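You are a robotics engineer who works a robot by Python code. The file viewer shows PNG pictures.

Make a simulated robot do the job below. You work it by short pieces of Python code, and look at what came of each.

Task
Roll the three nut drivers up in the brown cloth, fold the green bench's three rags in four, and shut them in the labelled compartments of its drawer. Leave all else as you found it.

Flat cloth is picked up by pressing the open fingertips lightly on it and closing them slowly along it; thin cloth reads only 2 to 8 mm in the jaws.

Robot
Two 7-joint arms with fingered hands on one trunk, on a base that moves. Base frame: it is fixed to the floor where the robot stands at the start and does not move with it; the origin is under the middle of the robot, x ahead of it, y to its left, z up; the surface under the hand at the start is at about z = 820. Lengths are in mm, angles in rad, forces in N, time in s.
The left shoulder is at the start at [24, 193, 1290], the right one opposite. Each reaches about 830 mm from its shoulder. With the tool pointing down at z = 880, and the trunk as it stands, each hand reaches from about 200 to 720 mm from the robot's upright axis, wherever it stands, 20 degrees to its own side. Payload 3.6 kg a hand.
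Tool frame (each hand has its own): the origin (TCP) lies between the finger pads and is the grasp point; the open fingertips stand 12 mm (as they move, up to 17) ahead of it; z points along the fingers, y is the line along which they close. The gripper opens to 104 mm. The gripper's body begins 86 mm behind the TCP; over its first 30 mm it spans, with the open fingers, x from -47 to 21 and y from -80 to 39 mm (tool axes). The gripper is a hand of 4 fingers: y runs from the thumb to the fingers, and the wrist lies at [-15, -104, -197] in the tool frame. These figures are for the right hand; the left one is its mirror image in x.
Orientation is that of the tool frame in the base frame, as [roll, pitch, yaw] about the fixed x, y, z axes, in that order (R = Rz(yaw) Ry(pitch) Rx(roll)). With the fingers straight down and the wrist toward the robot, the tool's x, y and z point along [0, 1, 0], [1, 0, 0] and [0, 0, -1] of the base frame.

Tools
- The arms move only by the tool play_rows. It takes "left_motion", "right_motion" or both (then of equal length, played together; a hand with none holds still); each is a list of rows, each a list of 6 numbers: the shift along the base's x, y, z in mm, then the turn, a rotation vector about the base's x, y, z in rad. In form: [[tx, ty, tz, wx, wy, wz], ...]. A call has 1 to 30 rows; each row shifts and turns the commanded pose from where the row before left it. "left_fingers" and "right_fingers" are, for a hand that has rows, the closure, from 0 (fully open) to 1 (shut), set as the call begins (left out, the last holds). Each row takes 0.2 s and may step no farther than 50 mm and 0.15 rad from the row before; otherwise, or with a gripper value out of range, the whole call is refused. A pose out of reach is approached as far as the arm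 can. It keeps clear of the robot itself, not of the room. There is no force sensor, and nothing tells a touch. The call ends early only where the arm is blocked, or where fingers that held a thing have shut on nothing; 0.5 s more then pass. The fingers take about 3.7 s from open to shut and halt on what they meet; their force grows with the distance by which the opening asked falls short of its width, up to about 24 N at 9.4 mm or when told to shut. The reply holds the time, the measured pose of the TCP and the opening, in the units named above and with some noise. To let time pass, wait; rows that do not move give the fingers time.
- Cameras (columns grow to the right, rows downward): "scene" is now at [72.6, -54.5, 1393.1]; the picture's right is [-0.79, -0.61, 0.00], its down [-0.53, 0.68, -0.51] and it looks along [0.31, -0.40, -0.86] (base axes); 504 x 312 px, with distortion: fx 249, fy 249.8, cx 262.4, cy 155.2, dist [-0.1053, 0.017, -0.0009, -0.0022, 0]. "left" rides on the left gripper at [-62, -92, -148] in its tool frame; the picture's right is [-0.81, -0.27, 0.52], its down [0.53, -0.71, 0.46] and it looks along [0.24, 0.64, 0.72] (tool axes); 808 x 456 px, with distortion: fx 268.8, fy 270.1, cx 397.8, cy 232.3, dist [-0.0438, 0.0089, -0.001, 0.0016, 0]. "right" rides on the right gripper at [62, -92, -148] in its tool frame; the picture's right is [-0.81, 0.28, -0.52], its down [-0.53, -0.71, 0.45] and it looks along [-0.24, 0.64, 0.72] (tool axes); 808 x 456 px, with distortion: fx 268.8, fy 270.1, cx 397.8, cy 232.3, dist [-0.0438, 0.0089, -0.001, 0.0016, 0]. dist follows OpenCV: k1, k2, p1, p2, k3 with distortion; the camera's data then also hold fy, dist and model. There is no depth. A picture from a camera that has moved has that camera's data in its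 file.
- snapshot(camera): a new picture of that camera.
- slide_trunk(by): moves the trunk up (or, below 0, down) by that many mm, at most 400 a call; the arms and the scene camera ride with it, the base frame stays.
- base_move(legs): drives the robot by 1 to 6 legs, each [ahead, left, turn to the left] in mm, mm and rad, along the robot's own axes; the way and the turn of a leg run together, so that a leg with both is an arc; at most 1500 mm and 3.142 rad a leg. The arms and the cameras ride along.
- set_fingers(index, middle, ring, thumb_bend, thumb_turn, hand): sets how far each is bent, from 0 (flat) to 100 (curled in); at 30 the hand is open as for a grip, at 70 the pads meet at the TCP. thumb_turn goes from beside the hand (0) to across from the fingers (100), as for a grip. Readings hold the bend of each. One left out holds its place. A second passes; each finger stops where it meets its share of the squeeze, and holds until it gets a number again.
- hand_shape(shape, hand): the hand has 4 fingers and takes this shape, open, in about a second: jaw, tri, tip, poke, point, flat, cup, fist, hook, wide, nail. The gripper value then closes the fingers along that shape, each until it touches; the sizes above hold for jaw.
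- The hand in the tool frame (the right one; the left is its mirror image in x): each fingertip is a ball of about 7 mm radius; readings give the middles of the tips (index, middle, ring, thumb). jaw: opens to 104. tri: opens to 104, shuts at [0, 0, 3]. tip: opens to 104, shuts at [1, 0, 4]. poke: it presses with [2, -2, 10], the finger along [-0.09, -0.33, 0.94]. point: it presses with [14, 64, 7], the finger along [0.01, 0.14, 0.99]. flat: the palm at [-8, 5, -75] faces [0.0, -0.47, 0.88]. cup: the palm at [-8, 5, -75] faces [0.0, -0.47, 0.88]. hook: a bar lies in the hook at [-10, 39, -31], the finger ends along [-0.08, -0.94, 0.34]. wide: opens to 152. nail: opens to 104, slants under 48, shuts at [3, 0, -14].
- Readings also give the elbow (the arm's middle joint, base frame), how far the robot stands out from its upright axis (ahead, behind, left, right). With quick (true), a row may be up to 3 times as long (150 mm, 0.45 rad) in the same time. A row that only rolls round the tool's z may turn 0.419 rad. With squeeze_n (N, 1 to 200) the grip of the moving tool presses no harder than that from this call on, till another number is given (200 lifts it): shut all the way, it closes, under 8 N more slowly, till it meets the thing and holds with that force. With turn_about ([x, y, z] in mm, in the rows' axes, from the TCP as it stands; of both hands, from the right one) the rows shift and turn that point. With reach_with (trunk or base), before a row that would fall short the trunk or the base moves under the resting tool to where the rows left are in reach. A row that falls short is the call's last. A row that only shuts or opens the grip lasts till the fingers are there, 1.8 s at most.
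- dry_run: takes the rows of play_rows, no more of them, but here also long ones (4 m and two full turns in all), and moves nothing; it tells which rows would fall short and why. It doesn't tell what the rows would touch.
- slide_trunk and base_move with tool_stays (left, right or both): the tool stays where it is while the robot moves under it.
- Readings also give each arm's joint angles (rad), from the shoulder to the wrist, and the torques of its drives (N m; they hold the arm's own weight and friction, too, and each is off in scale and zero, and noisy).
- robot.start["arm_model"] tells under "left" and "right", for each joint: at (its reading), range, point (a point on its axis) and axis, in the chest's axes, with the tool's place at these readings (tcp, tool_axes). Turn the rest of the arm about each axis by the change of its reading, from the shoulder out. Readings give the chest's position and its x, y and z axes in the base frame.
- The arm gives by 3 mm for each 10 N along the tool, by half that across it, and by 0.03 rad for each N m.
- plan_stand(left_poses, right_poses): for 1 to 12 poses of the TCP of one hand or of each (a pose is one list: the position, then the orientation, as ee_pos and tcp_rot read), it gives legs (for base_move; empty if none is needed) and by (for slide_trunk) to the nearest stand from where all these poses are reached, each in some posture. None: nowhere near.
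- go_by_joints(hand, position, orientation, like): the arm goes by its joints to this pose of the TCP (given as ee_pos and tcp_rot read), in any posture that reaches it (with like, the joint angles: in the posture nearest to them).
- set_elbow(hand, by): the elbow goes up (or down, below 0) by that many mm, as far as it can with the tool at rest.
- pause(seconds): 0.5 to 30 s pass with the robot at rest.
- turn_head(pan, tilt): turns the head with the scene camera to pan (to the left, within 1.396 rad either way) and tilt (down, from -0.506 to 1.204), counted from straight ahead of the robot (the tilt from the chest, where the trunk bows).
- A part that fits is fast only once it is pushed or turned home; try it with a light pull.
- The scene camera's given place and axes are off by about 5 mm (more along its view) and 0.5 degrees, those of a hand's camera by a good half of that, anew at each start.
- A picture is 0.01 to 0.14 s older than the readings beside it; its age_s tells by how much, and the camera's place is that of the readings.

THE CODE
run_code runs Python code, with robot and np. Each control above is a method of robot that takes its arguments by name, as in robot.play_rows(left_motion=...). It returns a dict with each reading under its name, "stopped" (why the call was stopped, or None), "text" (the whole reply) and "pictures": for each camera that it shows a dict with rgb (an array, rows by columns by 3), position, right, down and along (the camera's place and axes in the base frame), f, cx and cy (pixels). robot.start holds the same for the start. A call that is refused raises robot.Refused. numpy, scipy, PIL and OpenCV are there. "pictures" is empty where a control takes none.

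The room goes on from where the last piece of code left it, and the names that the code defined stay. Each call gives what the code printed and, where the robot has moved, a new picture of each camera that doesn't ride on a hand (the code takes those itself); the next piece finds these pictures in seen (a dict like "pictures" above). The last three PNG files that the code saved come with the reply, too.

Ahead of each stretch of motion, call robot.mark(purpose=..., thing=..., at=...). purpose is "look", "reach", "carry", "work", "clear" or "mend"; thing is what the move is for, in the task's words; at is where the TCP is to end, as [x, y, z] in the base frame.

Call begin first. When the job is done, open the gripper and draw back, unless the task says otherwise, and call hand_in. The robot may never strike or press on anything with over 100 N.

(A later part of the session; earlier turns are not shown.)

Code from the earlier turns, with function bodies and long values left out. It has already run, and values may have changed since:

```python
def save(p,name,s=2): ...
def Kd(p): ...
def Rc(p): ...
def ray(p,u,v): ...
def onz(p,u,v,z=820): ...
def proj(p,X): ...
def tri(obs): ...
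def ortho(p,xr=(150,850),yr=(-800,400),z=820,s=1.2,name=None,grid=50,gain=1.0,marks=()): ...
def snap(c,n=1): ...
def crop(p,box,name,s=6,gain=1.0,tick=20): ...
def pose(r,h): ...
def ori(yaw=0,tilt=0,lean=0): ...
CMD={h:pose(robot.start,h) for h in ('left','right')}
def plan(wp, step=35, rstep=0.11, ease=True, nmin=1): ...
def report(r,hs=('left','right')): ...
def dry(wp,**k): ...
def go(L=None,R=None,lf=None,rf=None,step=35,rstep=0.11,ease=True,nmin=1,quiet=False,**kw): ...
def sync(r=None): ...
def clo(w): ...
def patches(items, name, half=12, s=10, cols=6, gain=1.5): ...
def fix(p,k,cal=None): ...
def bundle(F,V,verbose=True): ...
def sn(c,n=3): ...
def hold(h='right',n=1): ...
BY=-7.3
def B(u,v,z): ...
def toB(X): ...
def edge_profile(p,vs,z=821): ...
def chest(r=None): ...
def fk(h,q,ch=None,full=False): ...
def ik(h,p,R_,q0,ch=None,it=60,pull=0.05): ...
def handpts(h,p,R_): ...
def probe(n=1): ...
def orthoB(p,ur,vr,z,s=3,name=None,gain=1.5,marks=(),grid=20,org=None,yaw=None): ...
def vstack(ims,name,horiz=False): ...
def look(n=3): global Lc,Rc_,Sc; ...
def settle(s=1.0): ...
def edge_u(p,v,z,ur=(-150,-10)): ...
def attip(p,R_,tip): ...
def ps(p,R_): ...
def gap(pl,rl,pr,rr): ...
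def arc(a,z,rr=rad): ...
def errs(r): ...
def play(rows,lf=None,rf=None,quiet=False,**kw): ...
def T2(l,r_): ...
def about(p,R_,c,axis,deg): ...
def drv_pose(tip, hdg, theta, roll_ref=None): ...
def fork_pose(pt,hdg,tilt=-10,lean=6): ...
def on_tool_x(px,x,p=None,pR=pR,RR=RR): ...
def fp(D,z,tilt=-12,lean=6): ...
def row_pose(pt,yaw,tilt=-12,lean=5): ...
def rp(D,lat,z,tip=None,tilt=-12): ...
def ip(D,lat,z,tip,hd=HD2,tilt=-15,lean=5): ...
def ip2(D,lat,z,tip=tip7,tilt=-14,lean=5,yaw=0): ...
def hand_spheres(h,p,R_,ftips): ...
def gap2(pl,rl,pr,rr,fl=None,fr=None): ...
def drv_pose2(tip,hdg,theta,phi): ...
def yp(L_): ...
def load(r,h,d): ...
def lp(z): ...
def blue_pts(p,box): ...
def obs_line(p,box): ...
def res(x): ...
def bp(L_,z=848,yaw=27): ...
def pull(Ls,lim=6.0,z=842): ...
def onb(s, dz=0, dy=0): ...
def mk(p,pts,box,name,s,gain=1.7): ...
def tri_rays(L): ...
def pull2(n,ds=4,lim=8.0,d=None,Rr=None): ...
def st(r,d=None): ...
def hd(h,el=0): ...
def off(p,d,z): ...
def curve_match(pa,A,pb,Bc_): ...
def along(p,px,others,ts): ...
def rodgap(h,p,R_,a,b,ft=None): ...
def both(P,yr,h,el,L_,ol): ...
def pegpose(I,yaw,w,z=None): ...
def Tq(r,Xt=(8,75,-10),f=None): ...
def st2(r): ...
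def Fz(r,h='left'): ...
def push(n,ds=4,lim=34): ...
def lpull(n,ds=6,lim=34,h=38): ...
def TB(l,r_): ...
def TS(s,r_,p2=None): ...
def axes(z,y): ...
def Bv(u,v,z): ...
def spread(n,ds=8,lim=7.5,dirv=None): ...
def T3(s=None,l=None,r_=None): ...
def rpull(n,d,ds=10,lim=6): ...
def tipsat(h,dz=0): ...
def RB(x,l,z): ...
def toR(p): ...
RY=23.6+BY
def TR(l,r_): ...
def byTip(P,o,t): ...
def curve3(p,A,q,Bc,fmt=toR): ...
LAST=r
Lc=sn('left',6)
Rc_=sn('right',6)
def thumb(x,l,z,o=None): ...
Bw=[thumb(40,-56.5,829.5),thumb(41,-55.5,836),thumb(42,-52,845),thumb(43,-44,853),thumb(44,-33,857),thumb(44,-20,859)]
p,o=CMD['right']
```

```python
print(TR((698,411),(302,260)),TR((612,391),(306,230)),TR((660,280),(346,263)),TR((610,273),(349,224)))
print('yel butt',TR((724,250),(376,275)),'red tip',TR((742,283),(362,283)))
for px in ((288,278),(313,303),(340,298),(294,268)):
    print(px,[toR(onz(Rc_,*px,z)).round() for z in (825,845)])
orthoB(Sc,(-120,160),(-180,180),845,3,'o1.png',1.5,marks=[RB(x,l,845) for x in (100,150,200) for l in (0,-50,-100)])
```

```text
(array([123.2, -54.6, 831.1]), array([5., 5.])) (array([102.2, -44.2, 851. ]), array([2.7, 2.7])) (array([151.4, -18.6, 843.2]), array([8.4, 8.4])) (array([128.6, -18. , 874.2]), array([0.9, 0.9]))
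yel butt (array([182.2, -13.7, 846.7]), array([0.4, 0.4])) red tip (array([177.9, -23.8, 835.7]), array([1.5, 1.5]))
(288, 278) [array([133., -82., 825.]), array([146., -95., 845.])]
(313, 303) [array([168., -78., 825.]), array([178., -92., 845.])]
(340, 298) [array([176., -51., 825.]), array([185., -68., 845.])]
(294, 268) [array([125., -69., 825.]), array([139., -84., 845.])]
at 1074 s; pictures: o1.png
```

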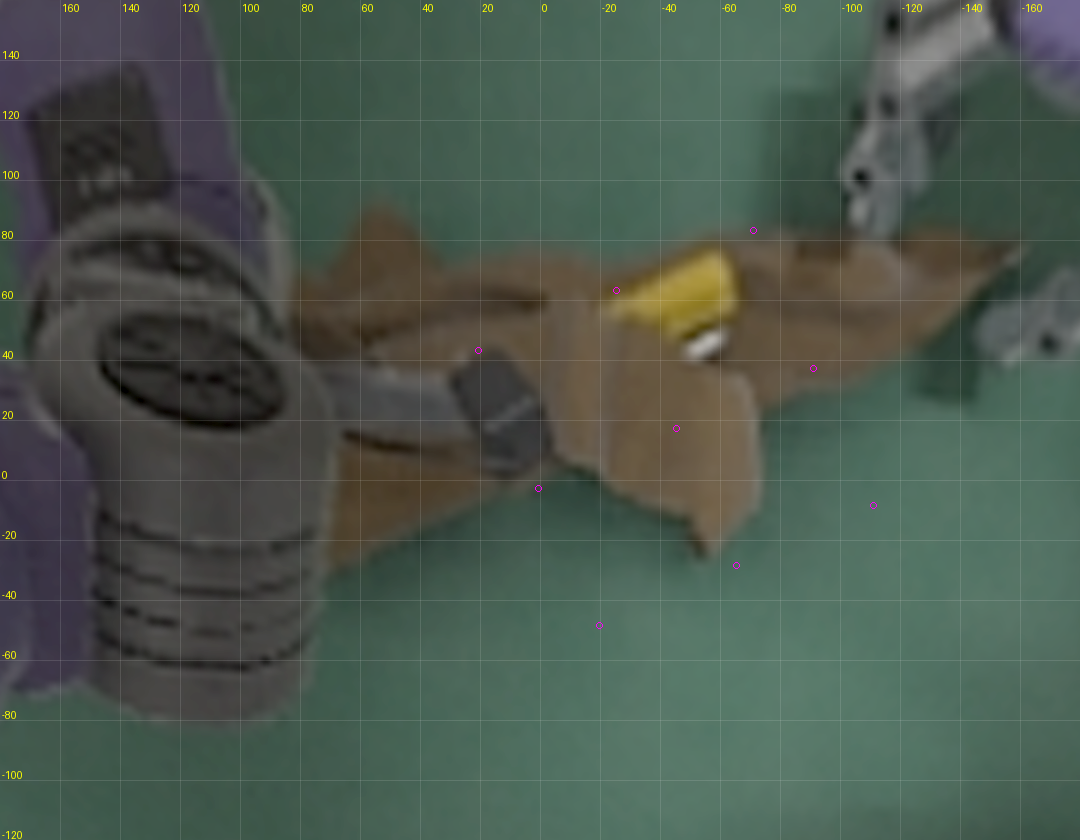

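```python
oU=ori(RY+8,-25,5); tu=np.array([0.3,-42.5,2.3])
def thumbR(x,l,z,o=None): o=o or oU; return (byTip(RB(x,l,z),o,tu),o)
pl,ol=CMD['left']
L=[(pl+Bv(6,3,22),ol),(B(100,125,905),ori(-30,-14,-3)),(B(100,120,905),ori(-58,-6,0)),(B(100,112,902),ori(-70,-3,0))]
R=[(RB(220,-76,910),ori(RY+27,-21,9)),thumbR(165,-112,885,ori(RY+18,-23,7)),thumbR(120,-92,858),thumbR(118,-80,831)]
print([gap2(*a,*b)[0] for a,b in zip(L,R)])
R2=[thumbR(124,-57,829.5),thumbR(133,-52,842),thumbR(138,-44,858),thumbR(140,-28,868),thumbR(141,-10,870),thumbR(142,10,866),thumbR(142,28,862)]
print([gap2(*L[-1],*b)[0] for b in R2])
dry({'right':R+R2}); dry({'left':L})
robot.mark(purpose='reach',thing='brown cloth',at=R[-1][0].tolist())
go(L=L,R=R,lf=clo(60),rf=clo(70),step=[16,28,24,10])
look(2); print([toR(t).round() for t in tipsat('right')])
crop(Rc_,(200,160,520,420),'r.png',4,2); crop(Lc,(380,100,760,400),'l.png',3,2)
```

```text
[np.float64(110.8), np.float64(158.9), np.float64(116.1), np.float64(93.3)]
[np.float64(73.7), np.float64(70.7), np.float64(63.4), np.float64(50.4), np.float64(38.5), np.float64(30.4), np.float64(29.0)]
dry 11 every row is in reach
right fingertips at the last pose, as now bent (base frame): [[625.0, 0.0, 889.0], [633.0, -15.0, 888.0], [639.0, -31.0, 890.0], [587.0, -24.0, 869.0]]
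dry 17 every row is in reach
left fingertips at the last pose, as now bent (base frame): [[609.0, 45.0, 901.0], [625.0, 50.0, 901.0], [641.0, 56.0, 905.0], [586.0, 126.0, 897.0]]
left pos [600.3  85.6 901.3] err [-1.  -0.2 -0.7] rerr [-0.2 -0.2 -0. ] w 61.6 bend [47.0, 47.0, 47.0, 46.0, 100.0] elbow [376.0, 296.0, 1279.0]
right pos [496.  -22.9 850.8] err [ 0.1 -0.3 -0.2] rerr [ 0.2 -0.1  0.2] w 69.7 bend [44.0, 43.0, 43.0, 43.0, 99.0] elbow [119.0, -302.0, 997.0]
["left joints allow a turn about the tool's z of: [0.698, -3.142]", "right joints allow a turn about the tool's z of: [0.349, -5.411]"]
[array([102.,  -6., 866.]), array([118.,  -2., 864.]), array([135.,   0., 867.]), array([119., -80., 829.])]
at 1079 s; pictures: scene, r.png, l.png
```

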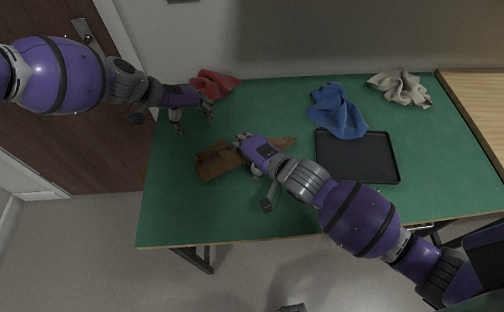

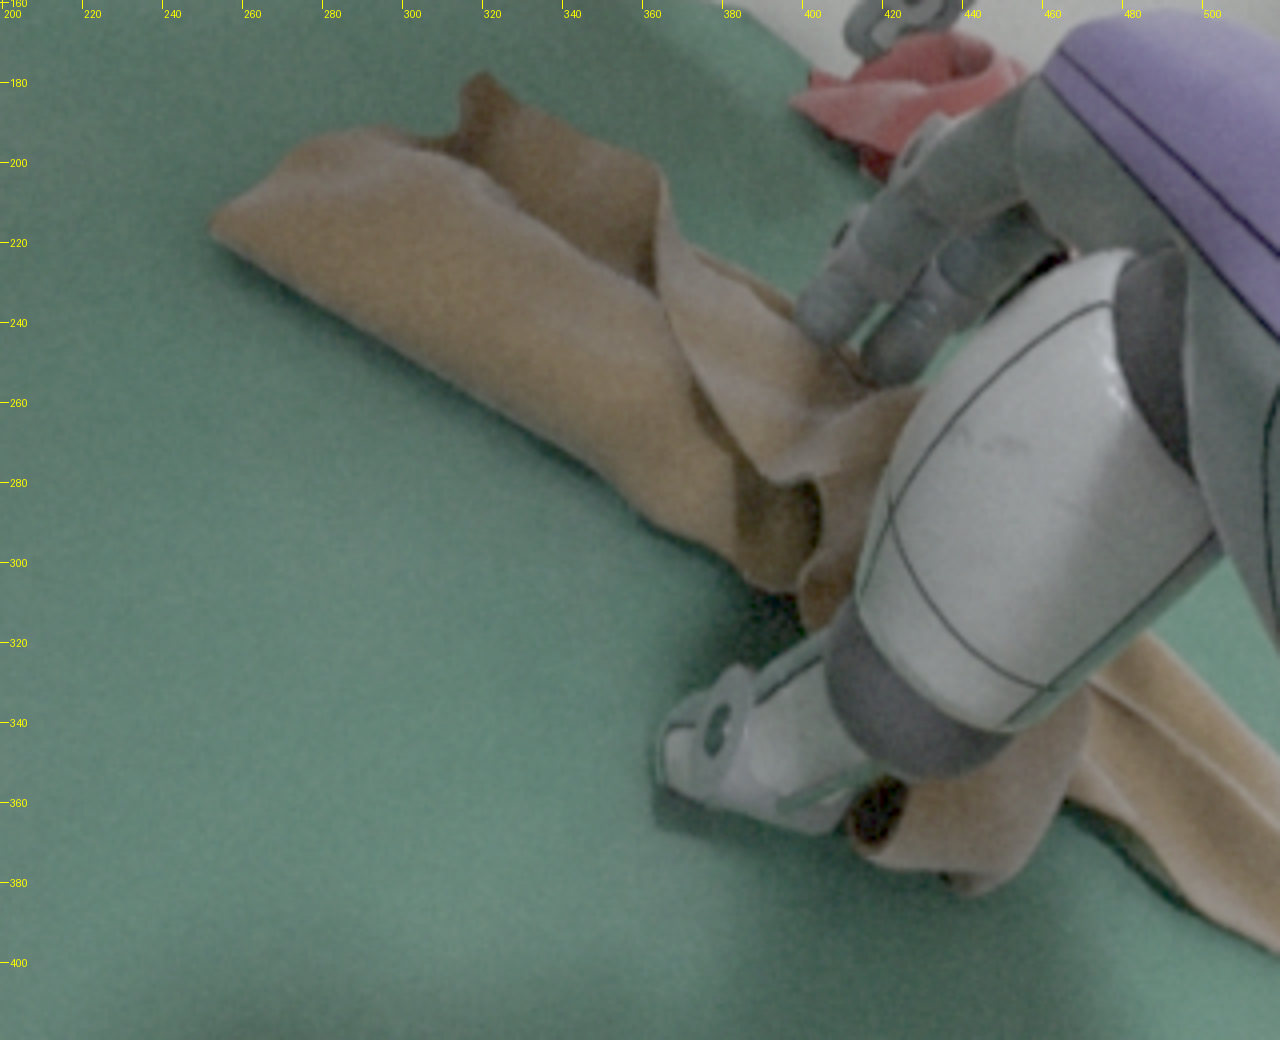

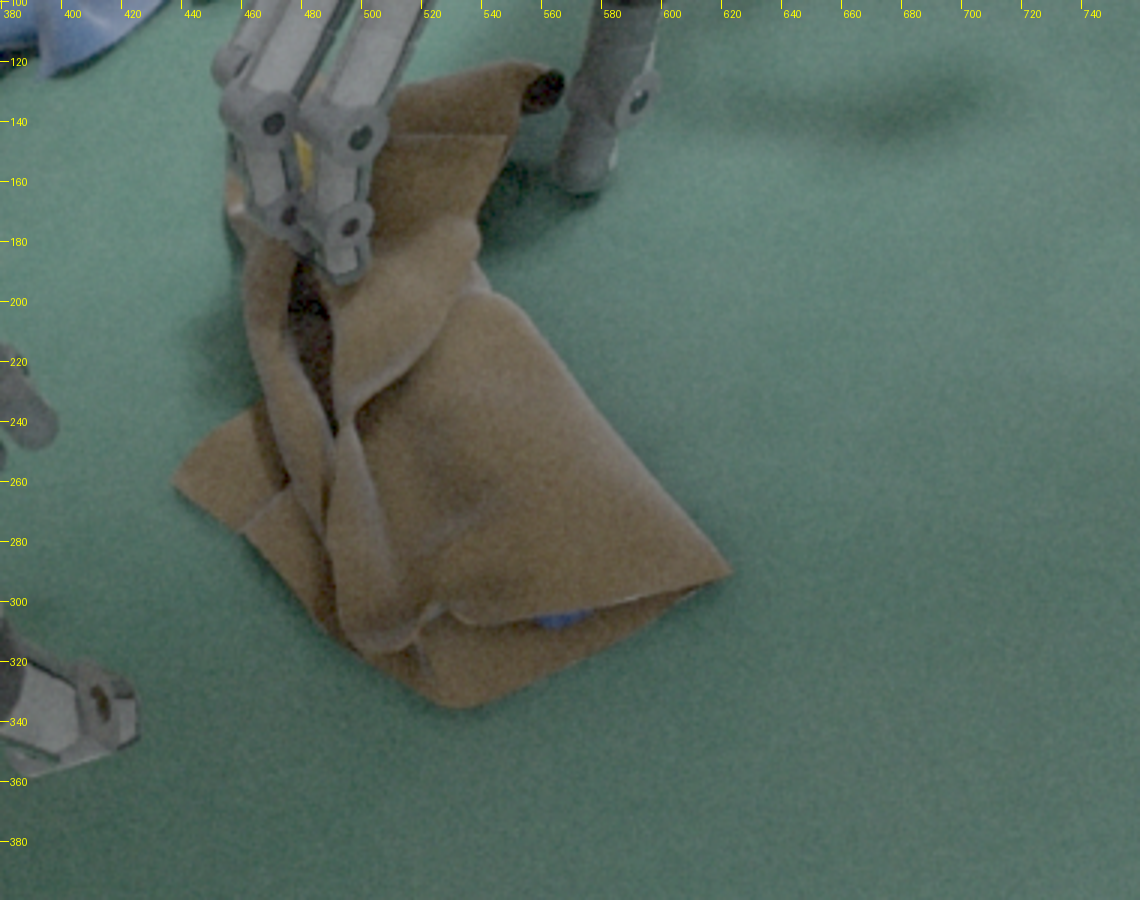

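```python
robot.mark(purpose='work',thing='brown cloth',at=R2[-1][0].tolist())
go(R=R2[:4],step=7)
look(1); crop(Lc,(400,60,640,300),'l0.png',4,2)
go(R=R2[4:],step=7)
look(2)
crop(Rc_,(200,200,560,456),'r.png',3,2); crop(Lc,(380,60,700,360),'l.png',3,2)
```

```text
right pos [552.5 -29.2 888.6] err [ 0.5 -0.1  0.6] rerr [-0.  -0.3  0.1] w 69.7 bend [44.0, 43.0, 43.0, 43.0, 99.0] elbow [173.0, -307.0, 1011.0]
["right joints allow a turn about the tool's z of: [0.698, -0.698]"]
right pos [606.7 -15.6 882.5] err [ 0.4 -0.3  0.5] rerr [-0.1 -0.4  0.2] w 69.7 bend [44.0, 43.0, 43.0, 43.0, 99.0] elbow [219.0, -282.0, 1022.0]
["right joints allow a turn about the tool's z of: [0.873, -0.524]"]
at 1084 s; pictures: scene, l0.png, r.png, l.png
```

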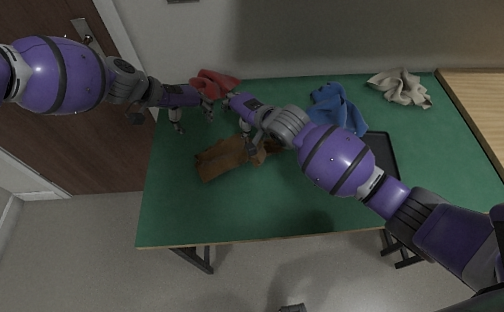

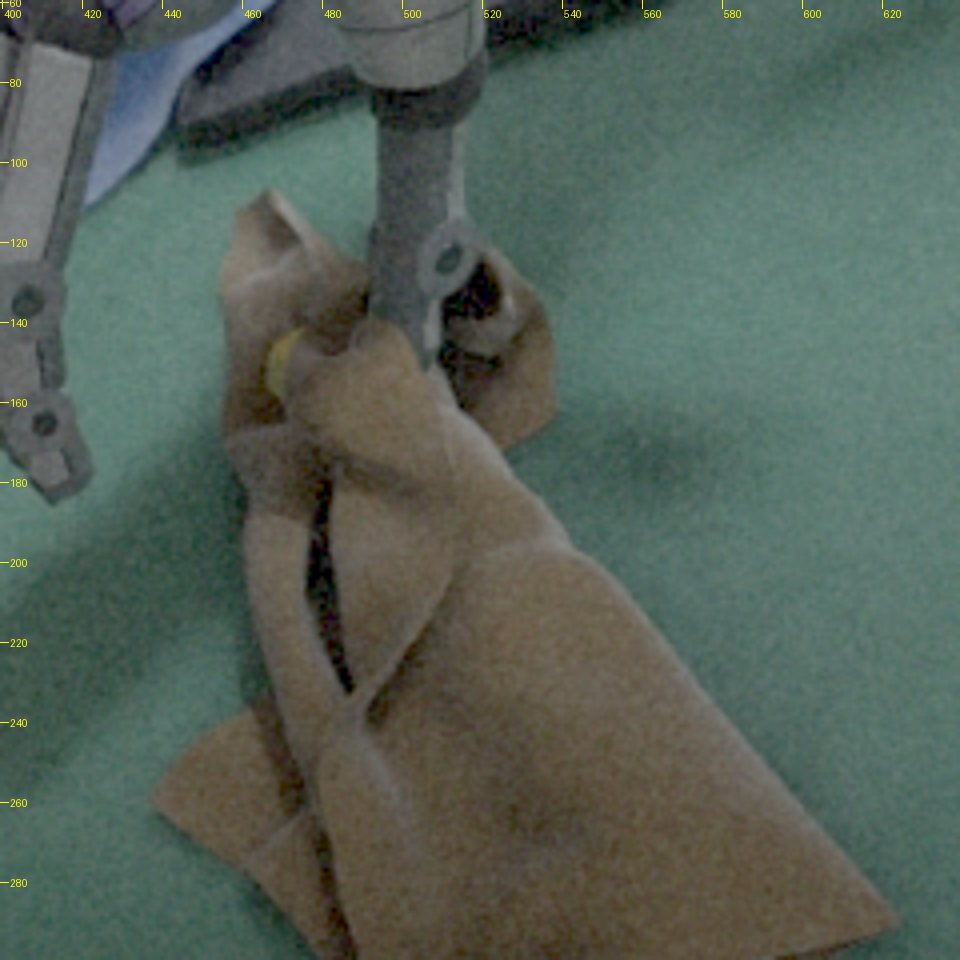

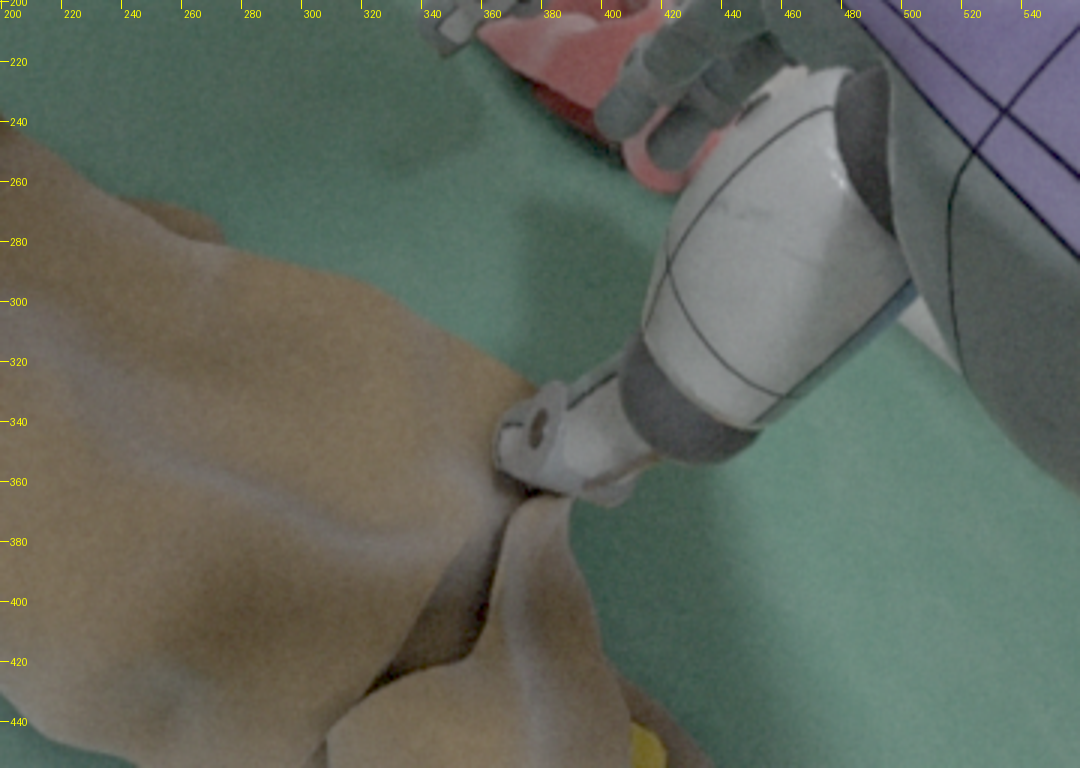

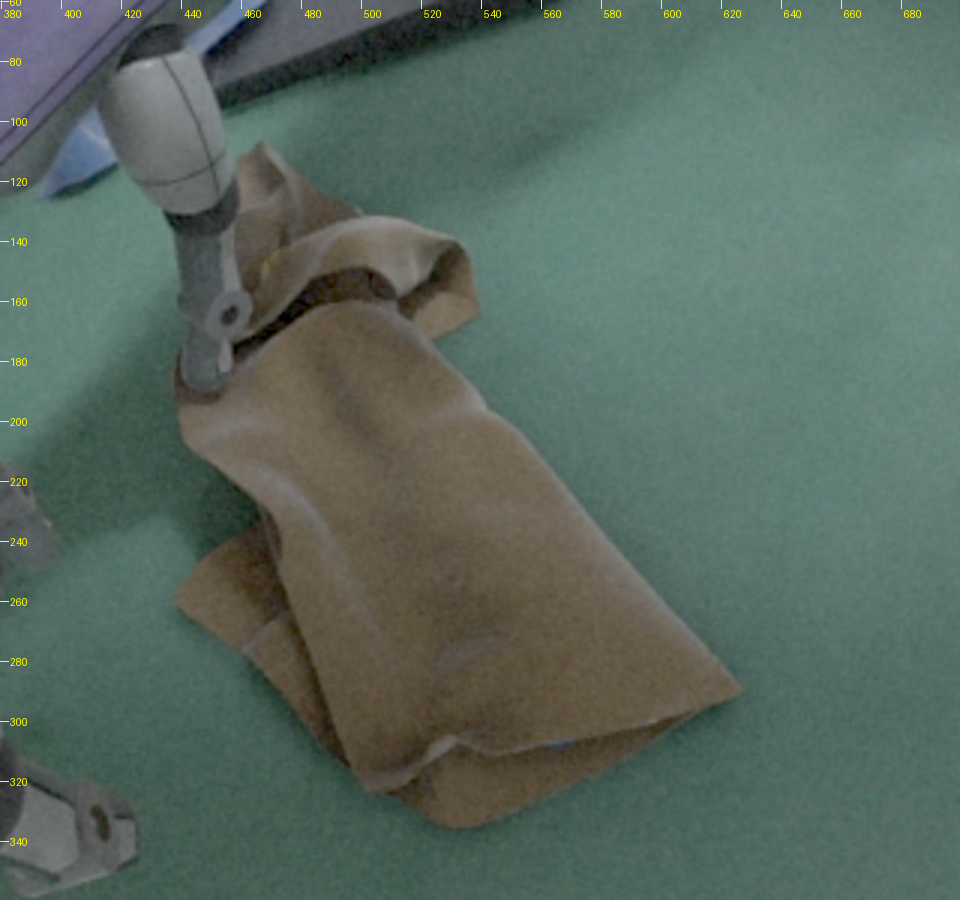

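```python
k3=toB(onz(Lc,438,260,824)); print('K3',k3.round(1),[toB(onz(Lc,*px,824)).round() for px in ((460,277),(467,232),(450,243))])
pr,orr=CMD['right']
pR=B(60,-116,832); oR=ori(14+BY,-1.5,0)
R=[(pr+[0,0,22],orr),(B(85,-70,905),ori(16,-12,2)),(pR+[0,0,34],oR)]
robot.mark(purpose='reach',thing='brown cloth',at=pR.tolist())
go(R=R,rf=clo(64),step=[14,26,22])
look(3)
orthoB(Lc,(-60,130),(-40,150),824,5,'o1.png',2); orthoB(Rc_,(-40,130),(-190,30),826,5,'o2.png',1.9,marks=[np.r_[t[:2],826] for t in tipsat('right')]); orthoB(Sc,(-120,160),(-180,180),835,3,'o3.png',1.5)
```

```text
K3 [106.4  56.1 824. ] [array([ 82.,  76., 824.]), array([ 77.,  29., 824.]), array([ 95.,  38., 824.])]
right pos [ 532.4 -136.4  866.6] err [-0.3 -1.1  0.6] rerr [ 0.  -0.   0.1] w 64.1 bend [46.0, 45.0, 45.0, 45.0, 99.0] elbow [190.0, -329.0, 1028.0]
["right joints allow a turn about the tool's z of: [3.142, -3.316]"]
at 1086 s; pictures: scene, o1.png, o2.png, o3.png
```

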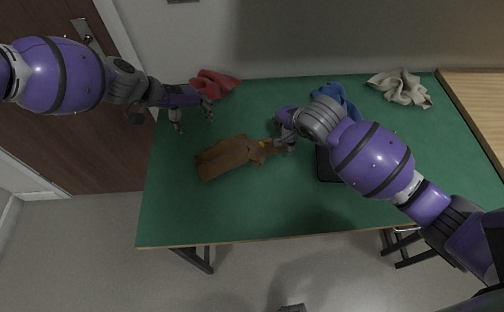

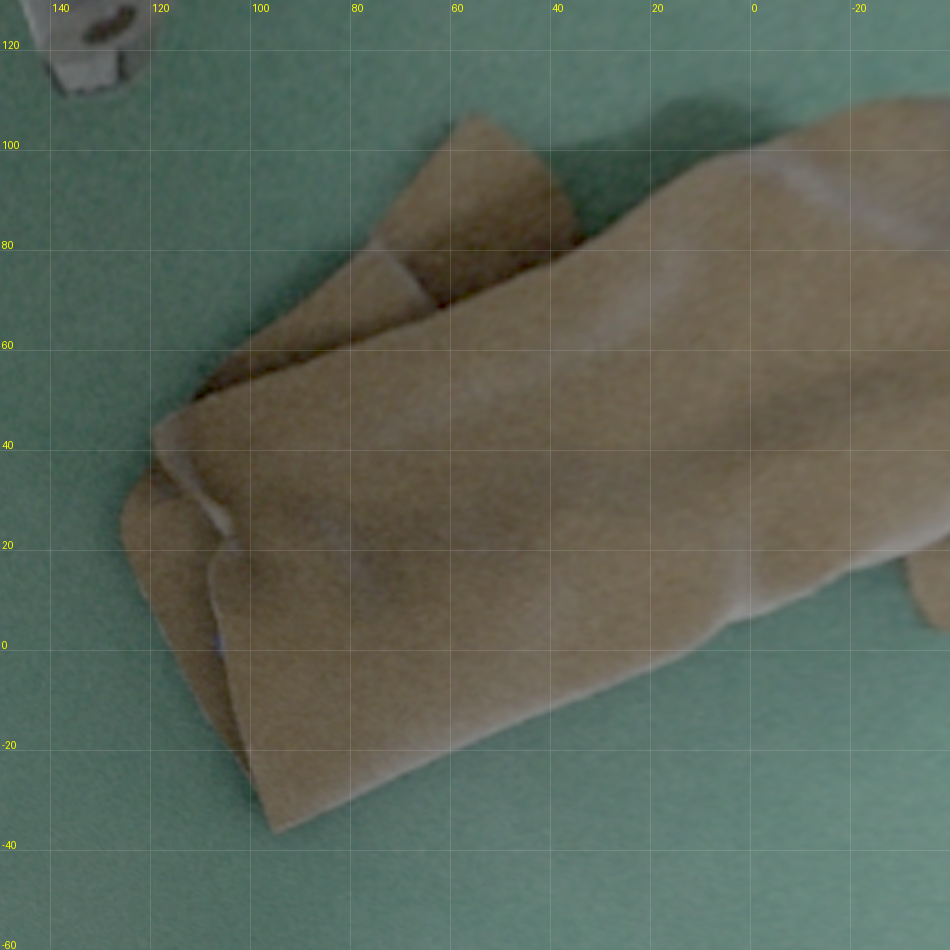

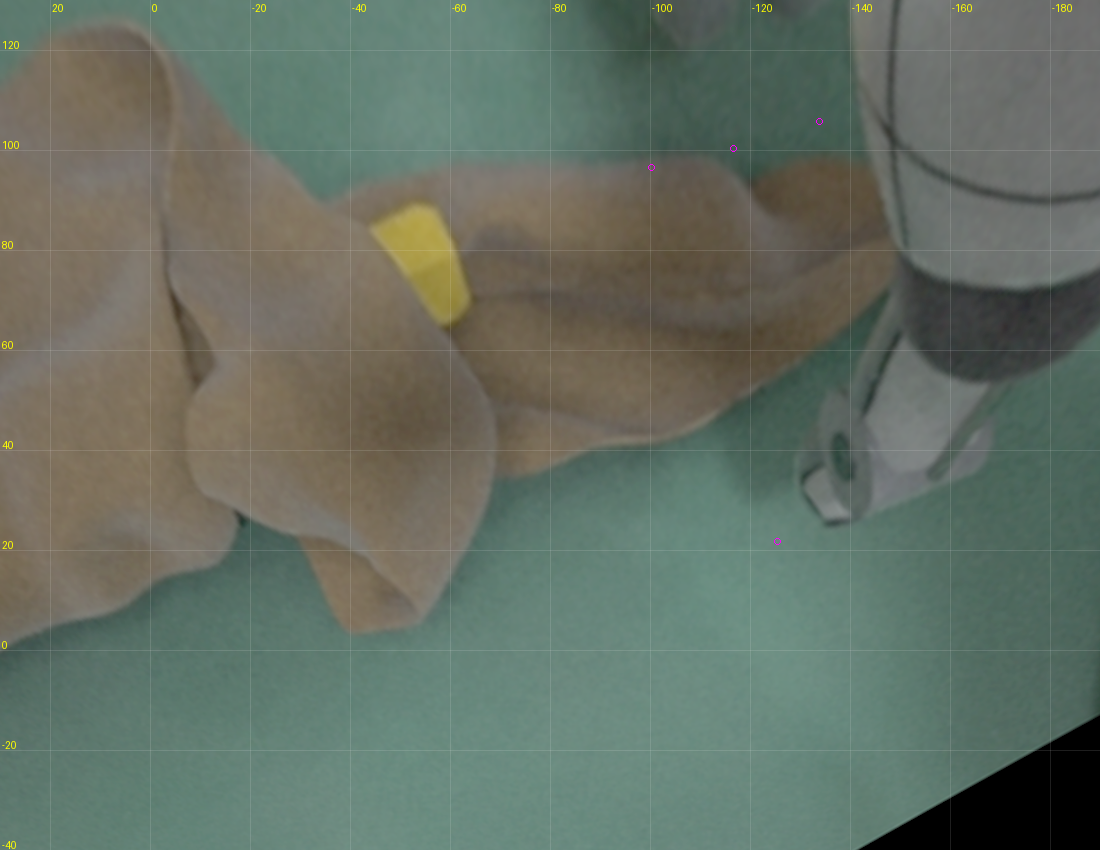

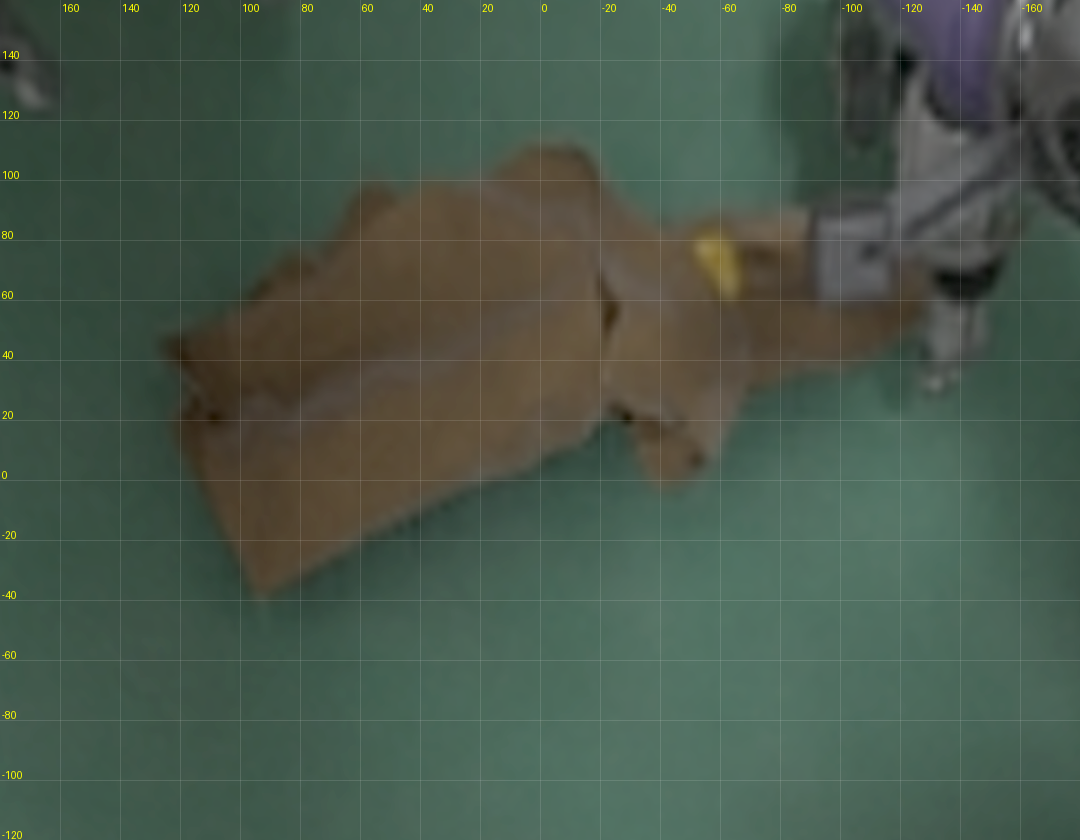

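```python
pL=B(86,55,830.6); oL=ori(-72+BY,-1.5,0)
pR=B(68,-119,831.5)
print(gap2(pL,oL,pR,oR)); dry({'left':[(pL+[0,0,30],oL),(pL,oL)]})
robot.mark(purpose='reach',thing='brown cloth',at=pL.tolist())
go(L=[(pL+Bv(10,6,36),oL),(pL+Bv(6,2,10),oL),(pL,oL)],R=[(pR+[0,0,26],oR),(pR+[0,0,9],oR),(pR,oR)],lf=clo(52),step=[22,12,4])
look(2); crop(Lc,(330,160,600,400),'l0.png',4,2.1)
```

```text
(np.float64(96.3), 2, 2)
dry 4 every row is in reach
left fingertips at the last pose, as now bent (base frame): [[580.0, -6.0, 828.0], [597.0, -3.0, 828.0], [614.0, -1.0, 832.0], [572.0, 69.0, 827.0]]
left pos [580.9  31.1 832.8] err [0.7 0.1 2.2] rerr [-0.  -0.1  0.2] w 51.8 bend [50.0, 50.0, 50.0, 50.0, 100.0] elbow [377.0, 251.0, 1207.0]
right pos [ 540.4 -139.7  833.2] err [ 0.2 -0.4  1.7] rerr [-0.   0.1  0.2] w 63.6 bend [46.0, 45.0, 45.0, 46.0, 100.0] elbow [189.0, -322.0, 1024.0]
["left joints allow a turn about the tool's z of: [0.349, -2.793]", "right joints allow a turn about the tool's z of: [2.618, -2.269]"]
at 1089 s; pictures: scene, l0.png
```

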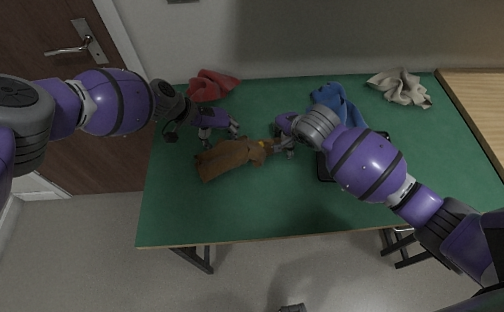

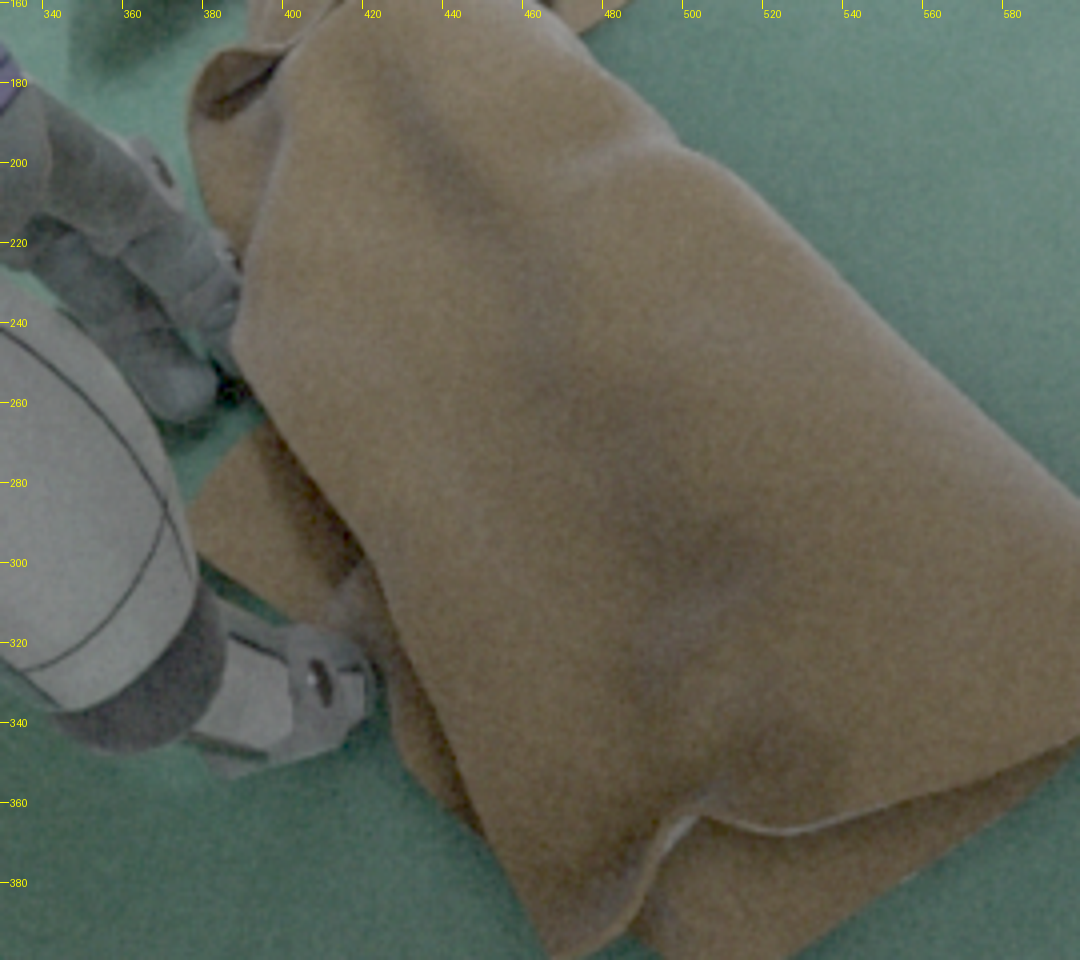

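```python
robot.mark(purpose='work',thing='brown cloth',at=pL.tolist())
play(hold(['left','right'],4),lf=clo(22),rf=clo(26),squeeze_n=7)
play(hold(['left','right'],4),lf=1.0,rf=1.0,squeeze_n=20)
go(L=[(pL+Bv(8,2,10),oL),(pL+Bv(24,10,16),oL)],R=[(pR+Bv(4,0,10),oR),(pR+Bv(16,-4,16),oR)],step=8)
look(2); print(LAST['left_fingertips'],LAST['right_fingertips'])
crop(Lc,(330,100,680,440),'l.png',3,2.1); crop(Rc_,(120,140,480,420),'r.png',3,2.1)
```

```text
left pos [579.5  30.8 831.8] err [-0.7 -0.2  1.2] rerr [-0.2 -0.   0.2] w 15.4 bend [68.0, 67.0, 70.0, 62.0, 100.0] elbow [376.0, 253.0, 1206.0]
right pos [ 540.3 -139.6  832.7] err [ 0.1 -0.3  1.2] rerr [ 0.  -0.   0.2] w 17.4 bend [68.0, 68.0, 70.0, 59.0, 100.0] elbow [189.0, -322.0, 1024.0]
["left joints allow a turn about the tool's z of: [0.349, -2.793]", "right joints allow a turn about the tool's z of: [2.618, -2.269]"]
left pos [579.2  30.6 831.6] err [-1.  -0.4  1. ] rerr [-0.3 -0.1  0.2] w 1.1 bend [71.0, 72.0, 72.0, 67.0, 100.0] elbow [376.0, 253.0, 1206.0]
right pos [ 540.5 -139.8  832.7] err [ 0.3 -0.5  1.2] rerr [ 0.  -0.1  0.2] w 0.8 bend [71.0, 71.0, 72.0, 66.0, 100.0] elbow [188.0, -322.0, 1024.0]
["left joints allow a turn about the tool's z of: [0.349, -2.793]", "right joints allow a turn about the tool's z of: [2.618, -2.269]"]
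left pos [604.8  38.4 846.5] err [-0.5  0.5 -0.1] rerr [-0.3 -0.1  0.2] w 0.0 bend [69.0, 73.0, 72.0, 69.0, 100.0] elbow [378.0, 241.0, 1204.0]
right pos [ 556.  -145.7  847.9] err [ 0.4 -0.4  0.4] rerr [ 0.  -0.   0.2] w 0.0 bend [70.0, 71.0, 72.0, 67.0, 100.0] elbow [201.0, -323.0, 1030.0]
["left joints allow a turn about the tool's z of: [0.175, -0.524]", "right joints allow a turn about the tool's z of: [2.443, -2.094]"]
[[-7.2, 4.8, 5.5], [9.9, -0.5, 1.5], [28.3, 0.3, 0.1], [-2.6, -6.7, 2.5]] [[5.8, 3.3, 4.0], [-12.0, 2.0, 5.3], [-28.6, -0.7, 0.7], [-1.9, -8.7, 1.7]]
at 1094 s; pictures: scene, l.png, r.png
```

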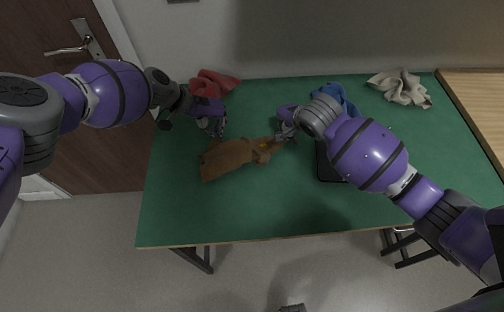

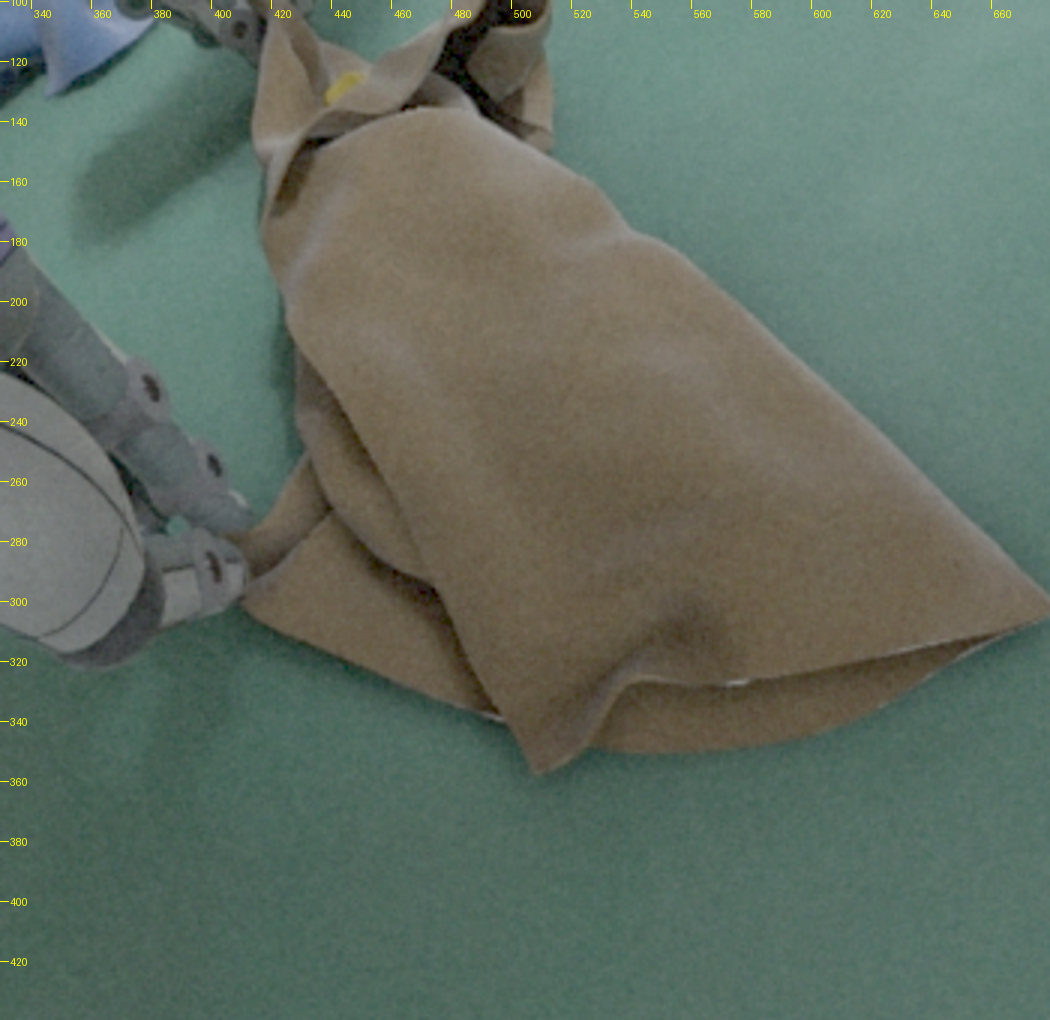

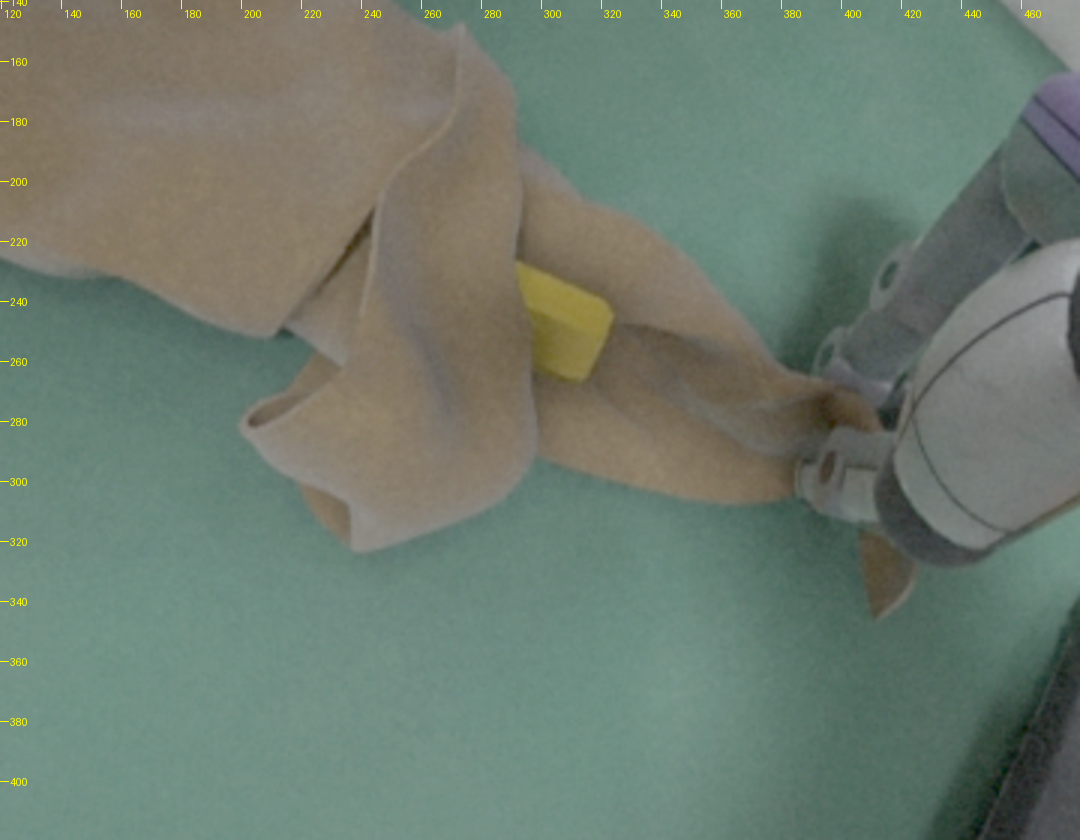

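```python
print(toR(CMD['left'][0]).round(),toR(CMD['right'][0]).round())
L=[(RB(62,96,850),ori(-62+BY,-2,0)),(RB(42,104,852),ori(-48+BY,-3,0))]
R=[(RB(250,14,850),ori(24+BY,-3,0)),(RB(246,52,852),ori(40+BY,-5,0))]
dry({'left':L,'right':R})
robot.mark(purpose='work',thing='brown cloth',at=L[-1][0].tolist())
go(L=L,R=R,step=9)
look(2); print(LAST['left_fingertips'],LAST['right_fingertips'])
orthoB(Sc,(-100,200),(-200,180),835,3,'o1.png',1.5); save(Lc,'l.png',2); save(Rc_,'r.png',2)
```

```text
[ 86.  79. 847.] [248. -20. 848.]
dry 5 every row is in reach
left fingertips at the last pose, as now bent (base frame): [[612.0, 78.0, 847.0], [623.0, 94.0, 850.0], [639.0, 103.0, 852.0], [610.0, 92.0, 850.0]]
right fingertips at the last pose, as now bent (base frame): [[624.0, -117.0, 849.0], [634.0, -133.0, 848.0], [639.0, -148.0, 853.0], [618.0, -130.0, 850.0]]
left pos [615.9  87.3 851.3] err [-0.8  0.3 -0.7] rerr [ 0.2 -0.5 -0.1] w 0.0 bend [69.0, 73.0, 72.0, 69.0, 100.0] elbow [372.0, 293.0, 1235.0]
right pos [ 625.  -123.7  852.8] err [ 0.9 -0.3  0.8] rerr [ 0.1 -0.3  0.2] w 0.0 bend [70.0, 71.0, 72.0, 67.0, 100.0] elbow [266.0, -316.0, 1068.0]
["left joints allow a turn about the tool's z of: [0.524, -0.349]", "right joints allow a turn about the tool's z of: [2.269, -1.047]"]
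[[-7.2, 4.8, 5.5], [10.8, -1.5, 1.5], [28.3, 0.3, 0.1], [-1.6, -7.6, 2.1]] [[5.8, 3.3, 4.0], [-12.0, 2.0, 5.3], [-28.6, -0.7, 0.7], [-1.0, -8.4, 2.2]]
at 1097 s; pictures: scene, o1.png, l.png, r.png
```

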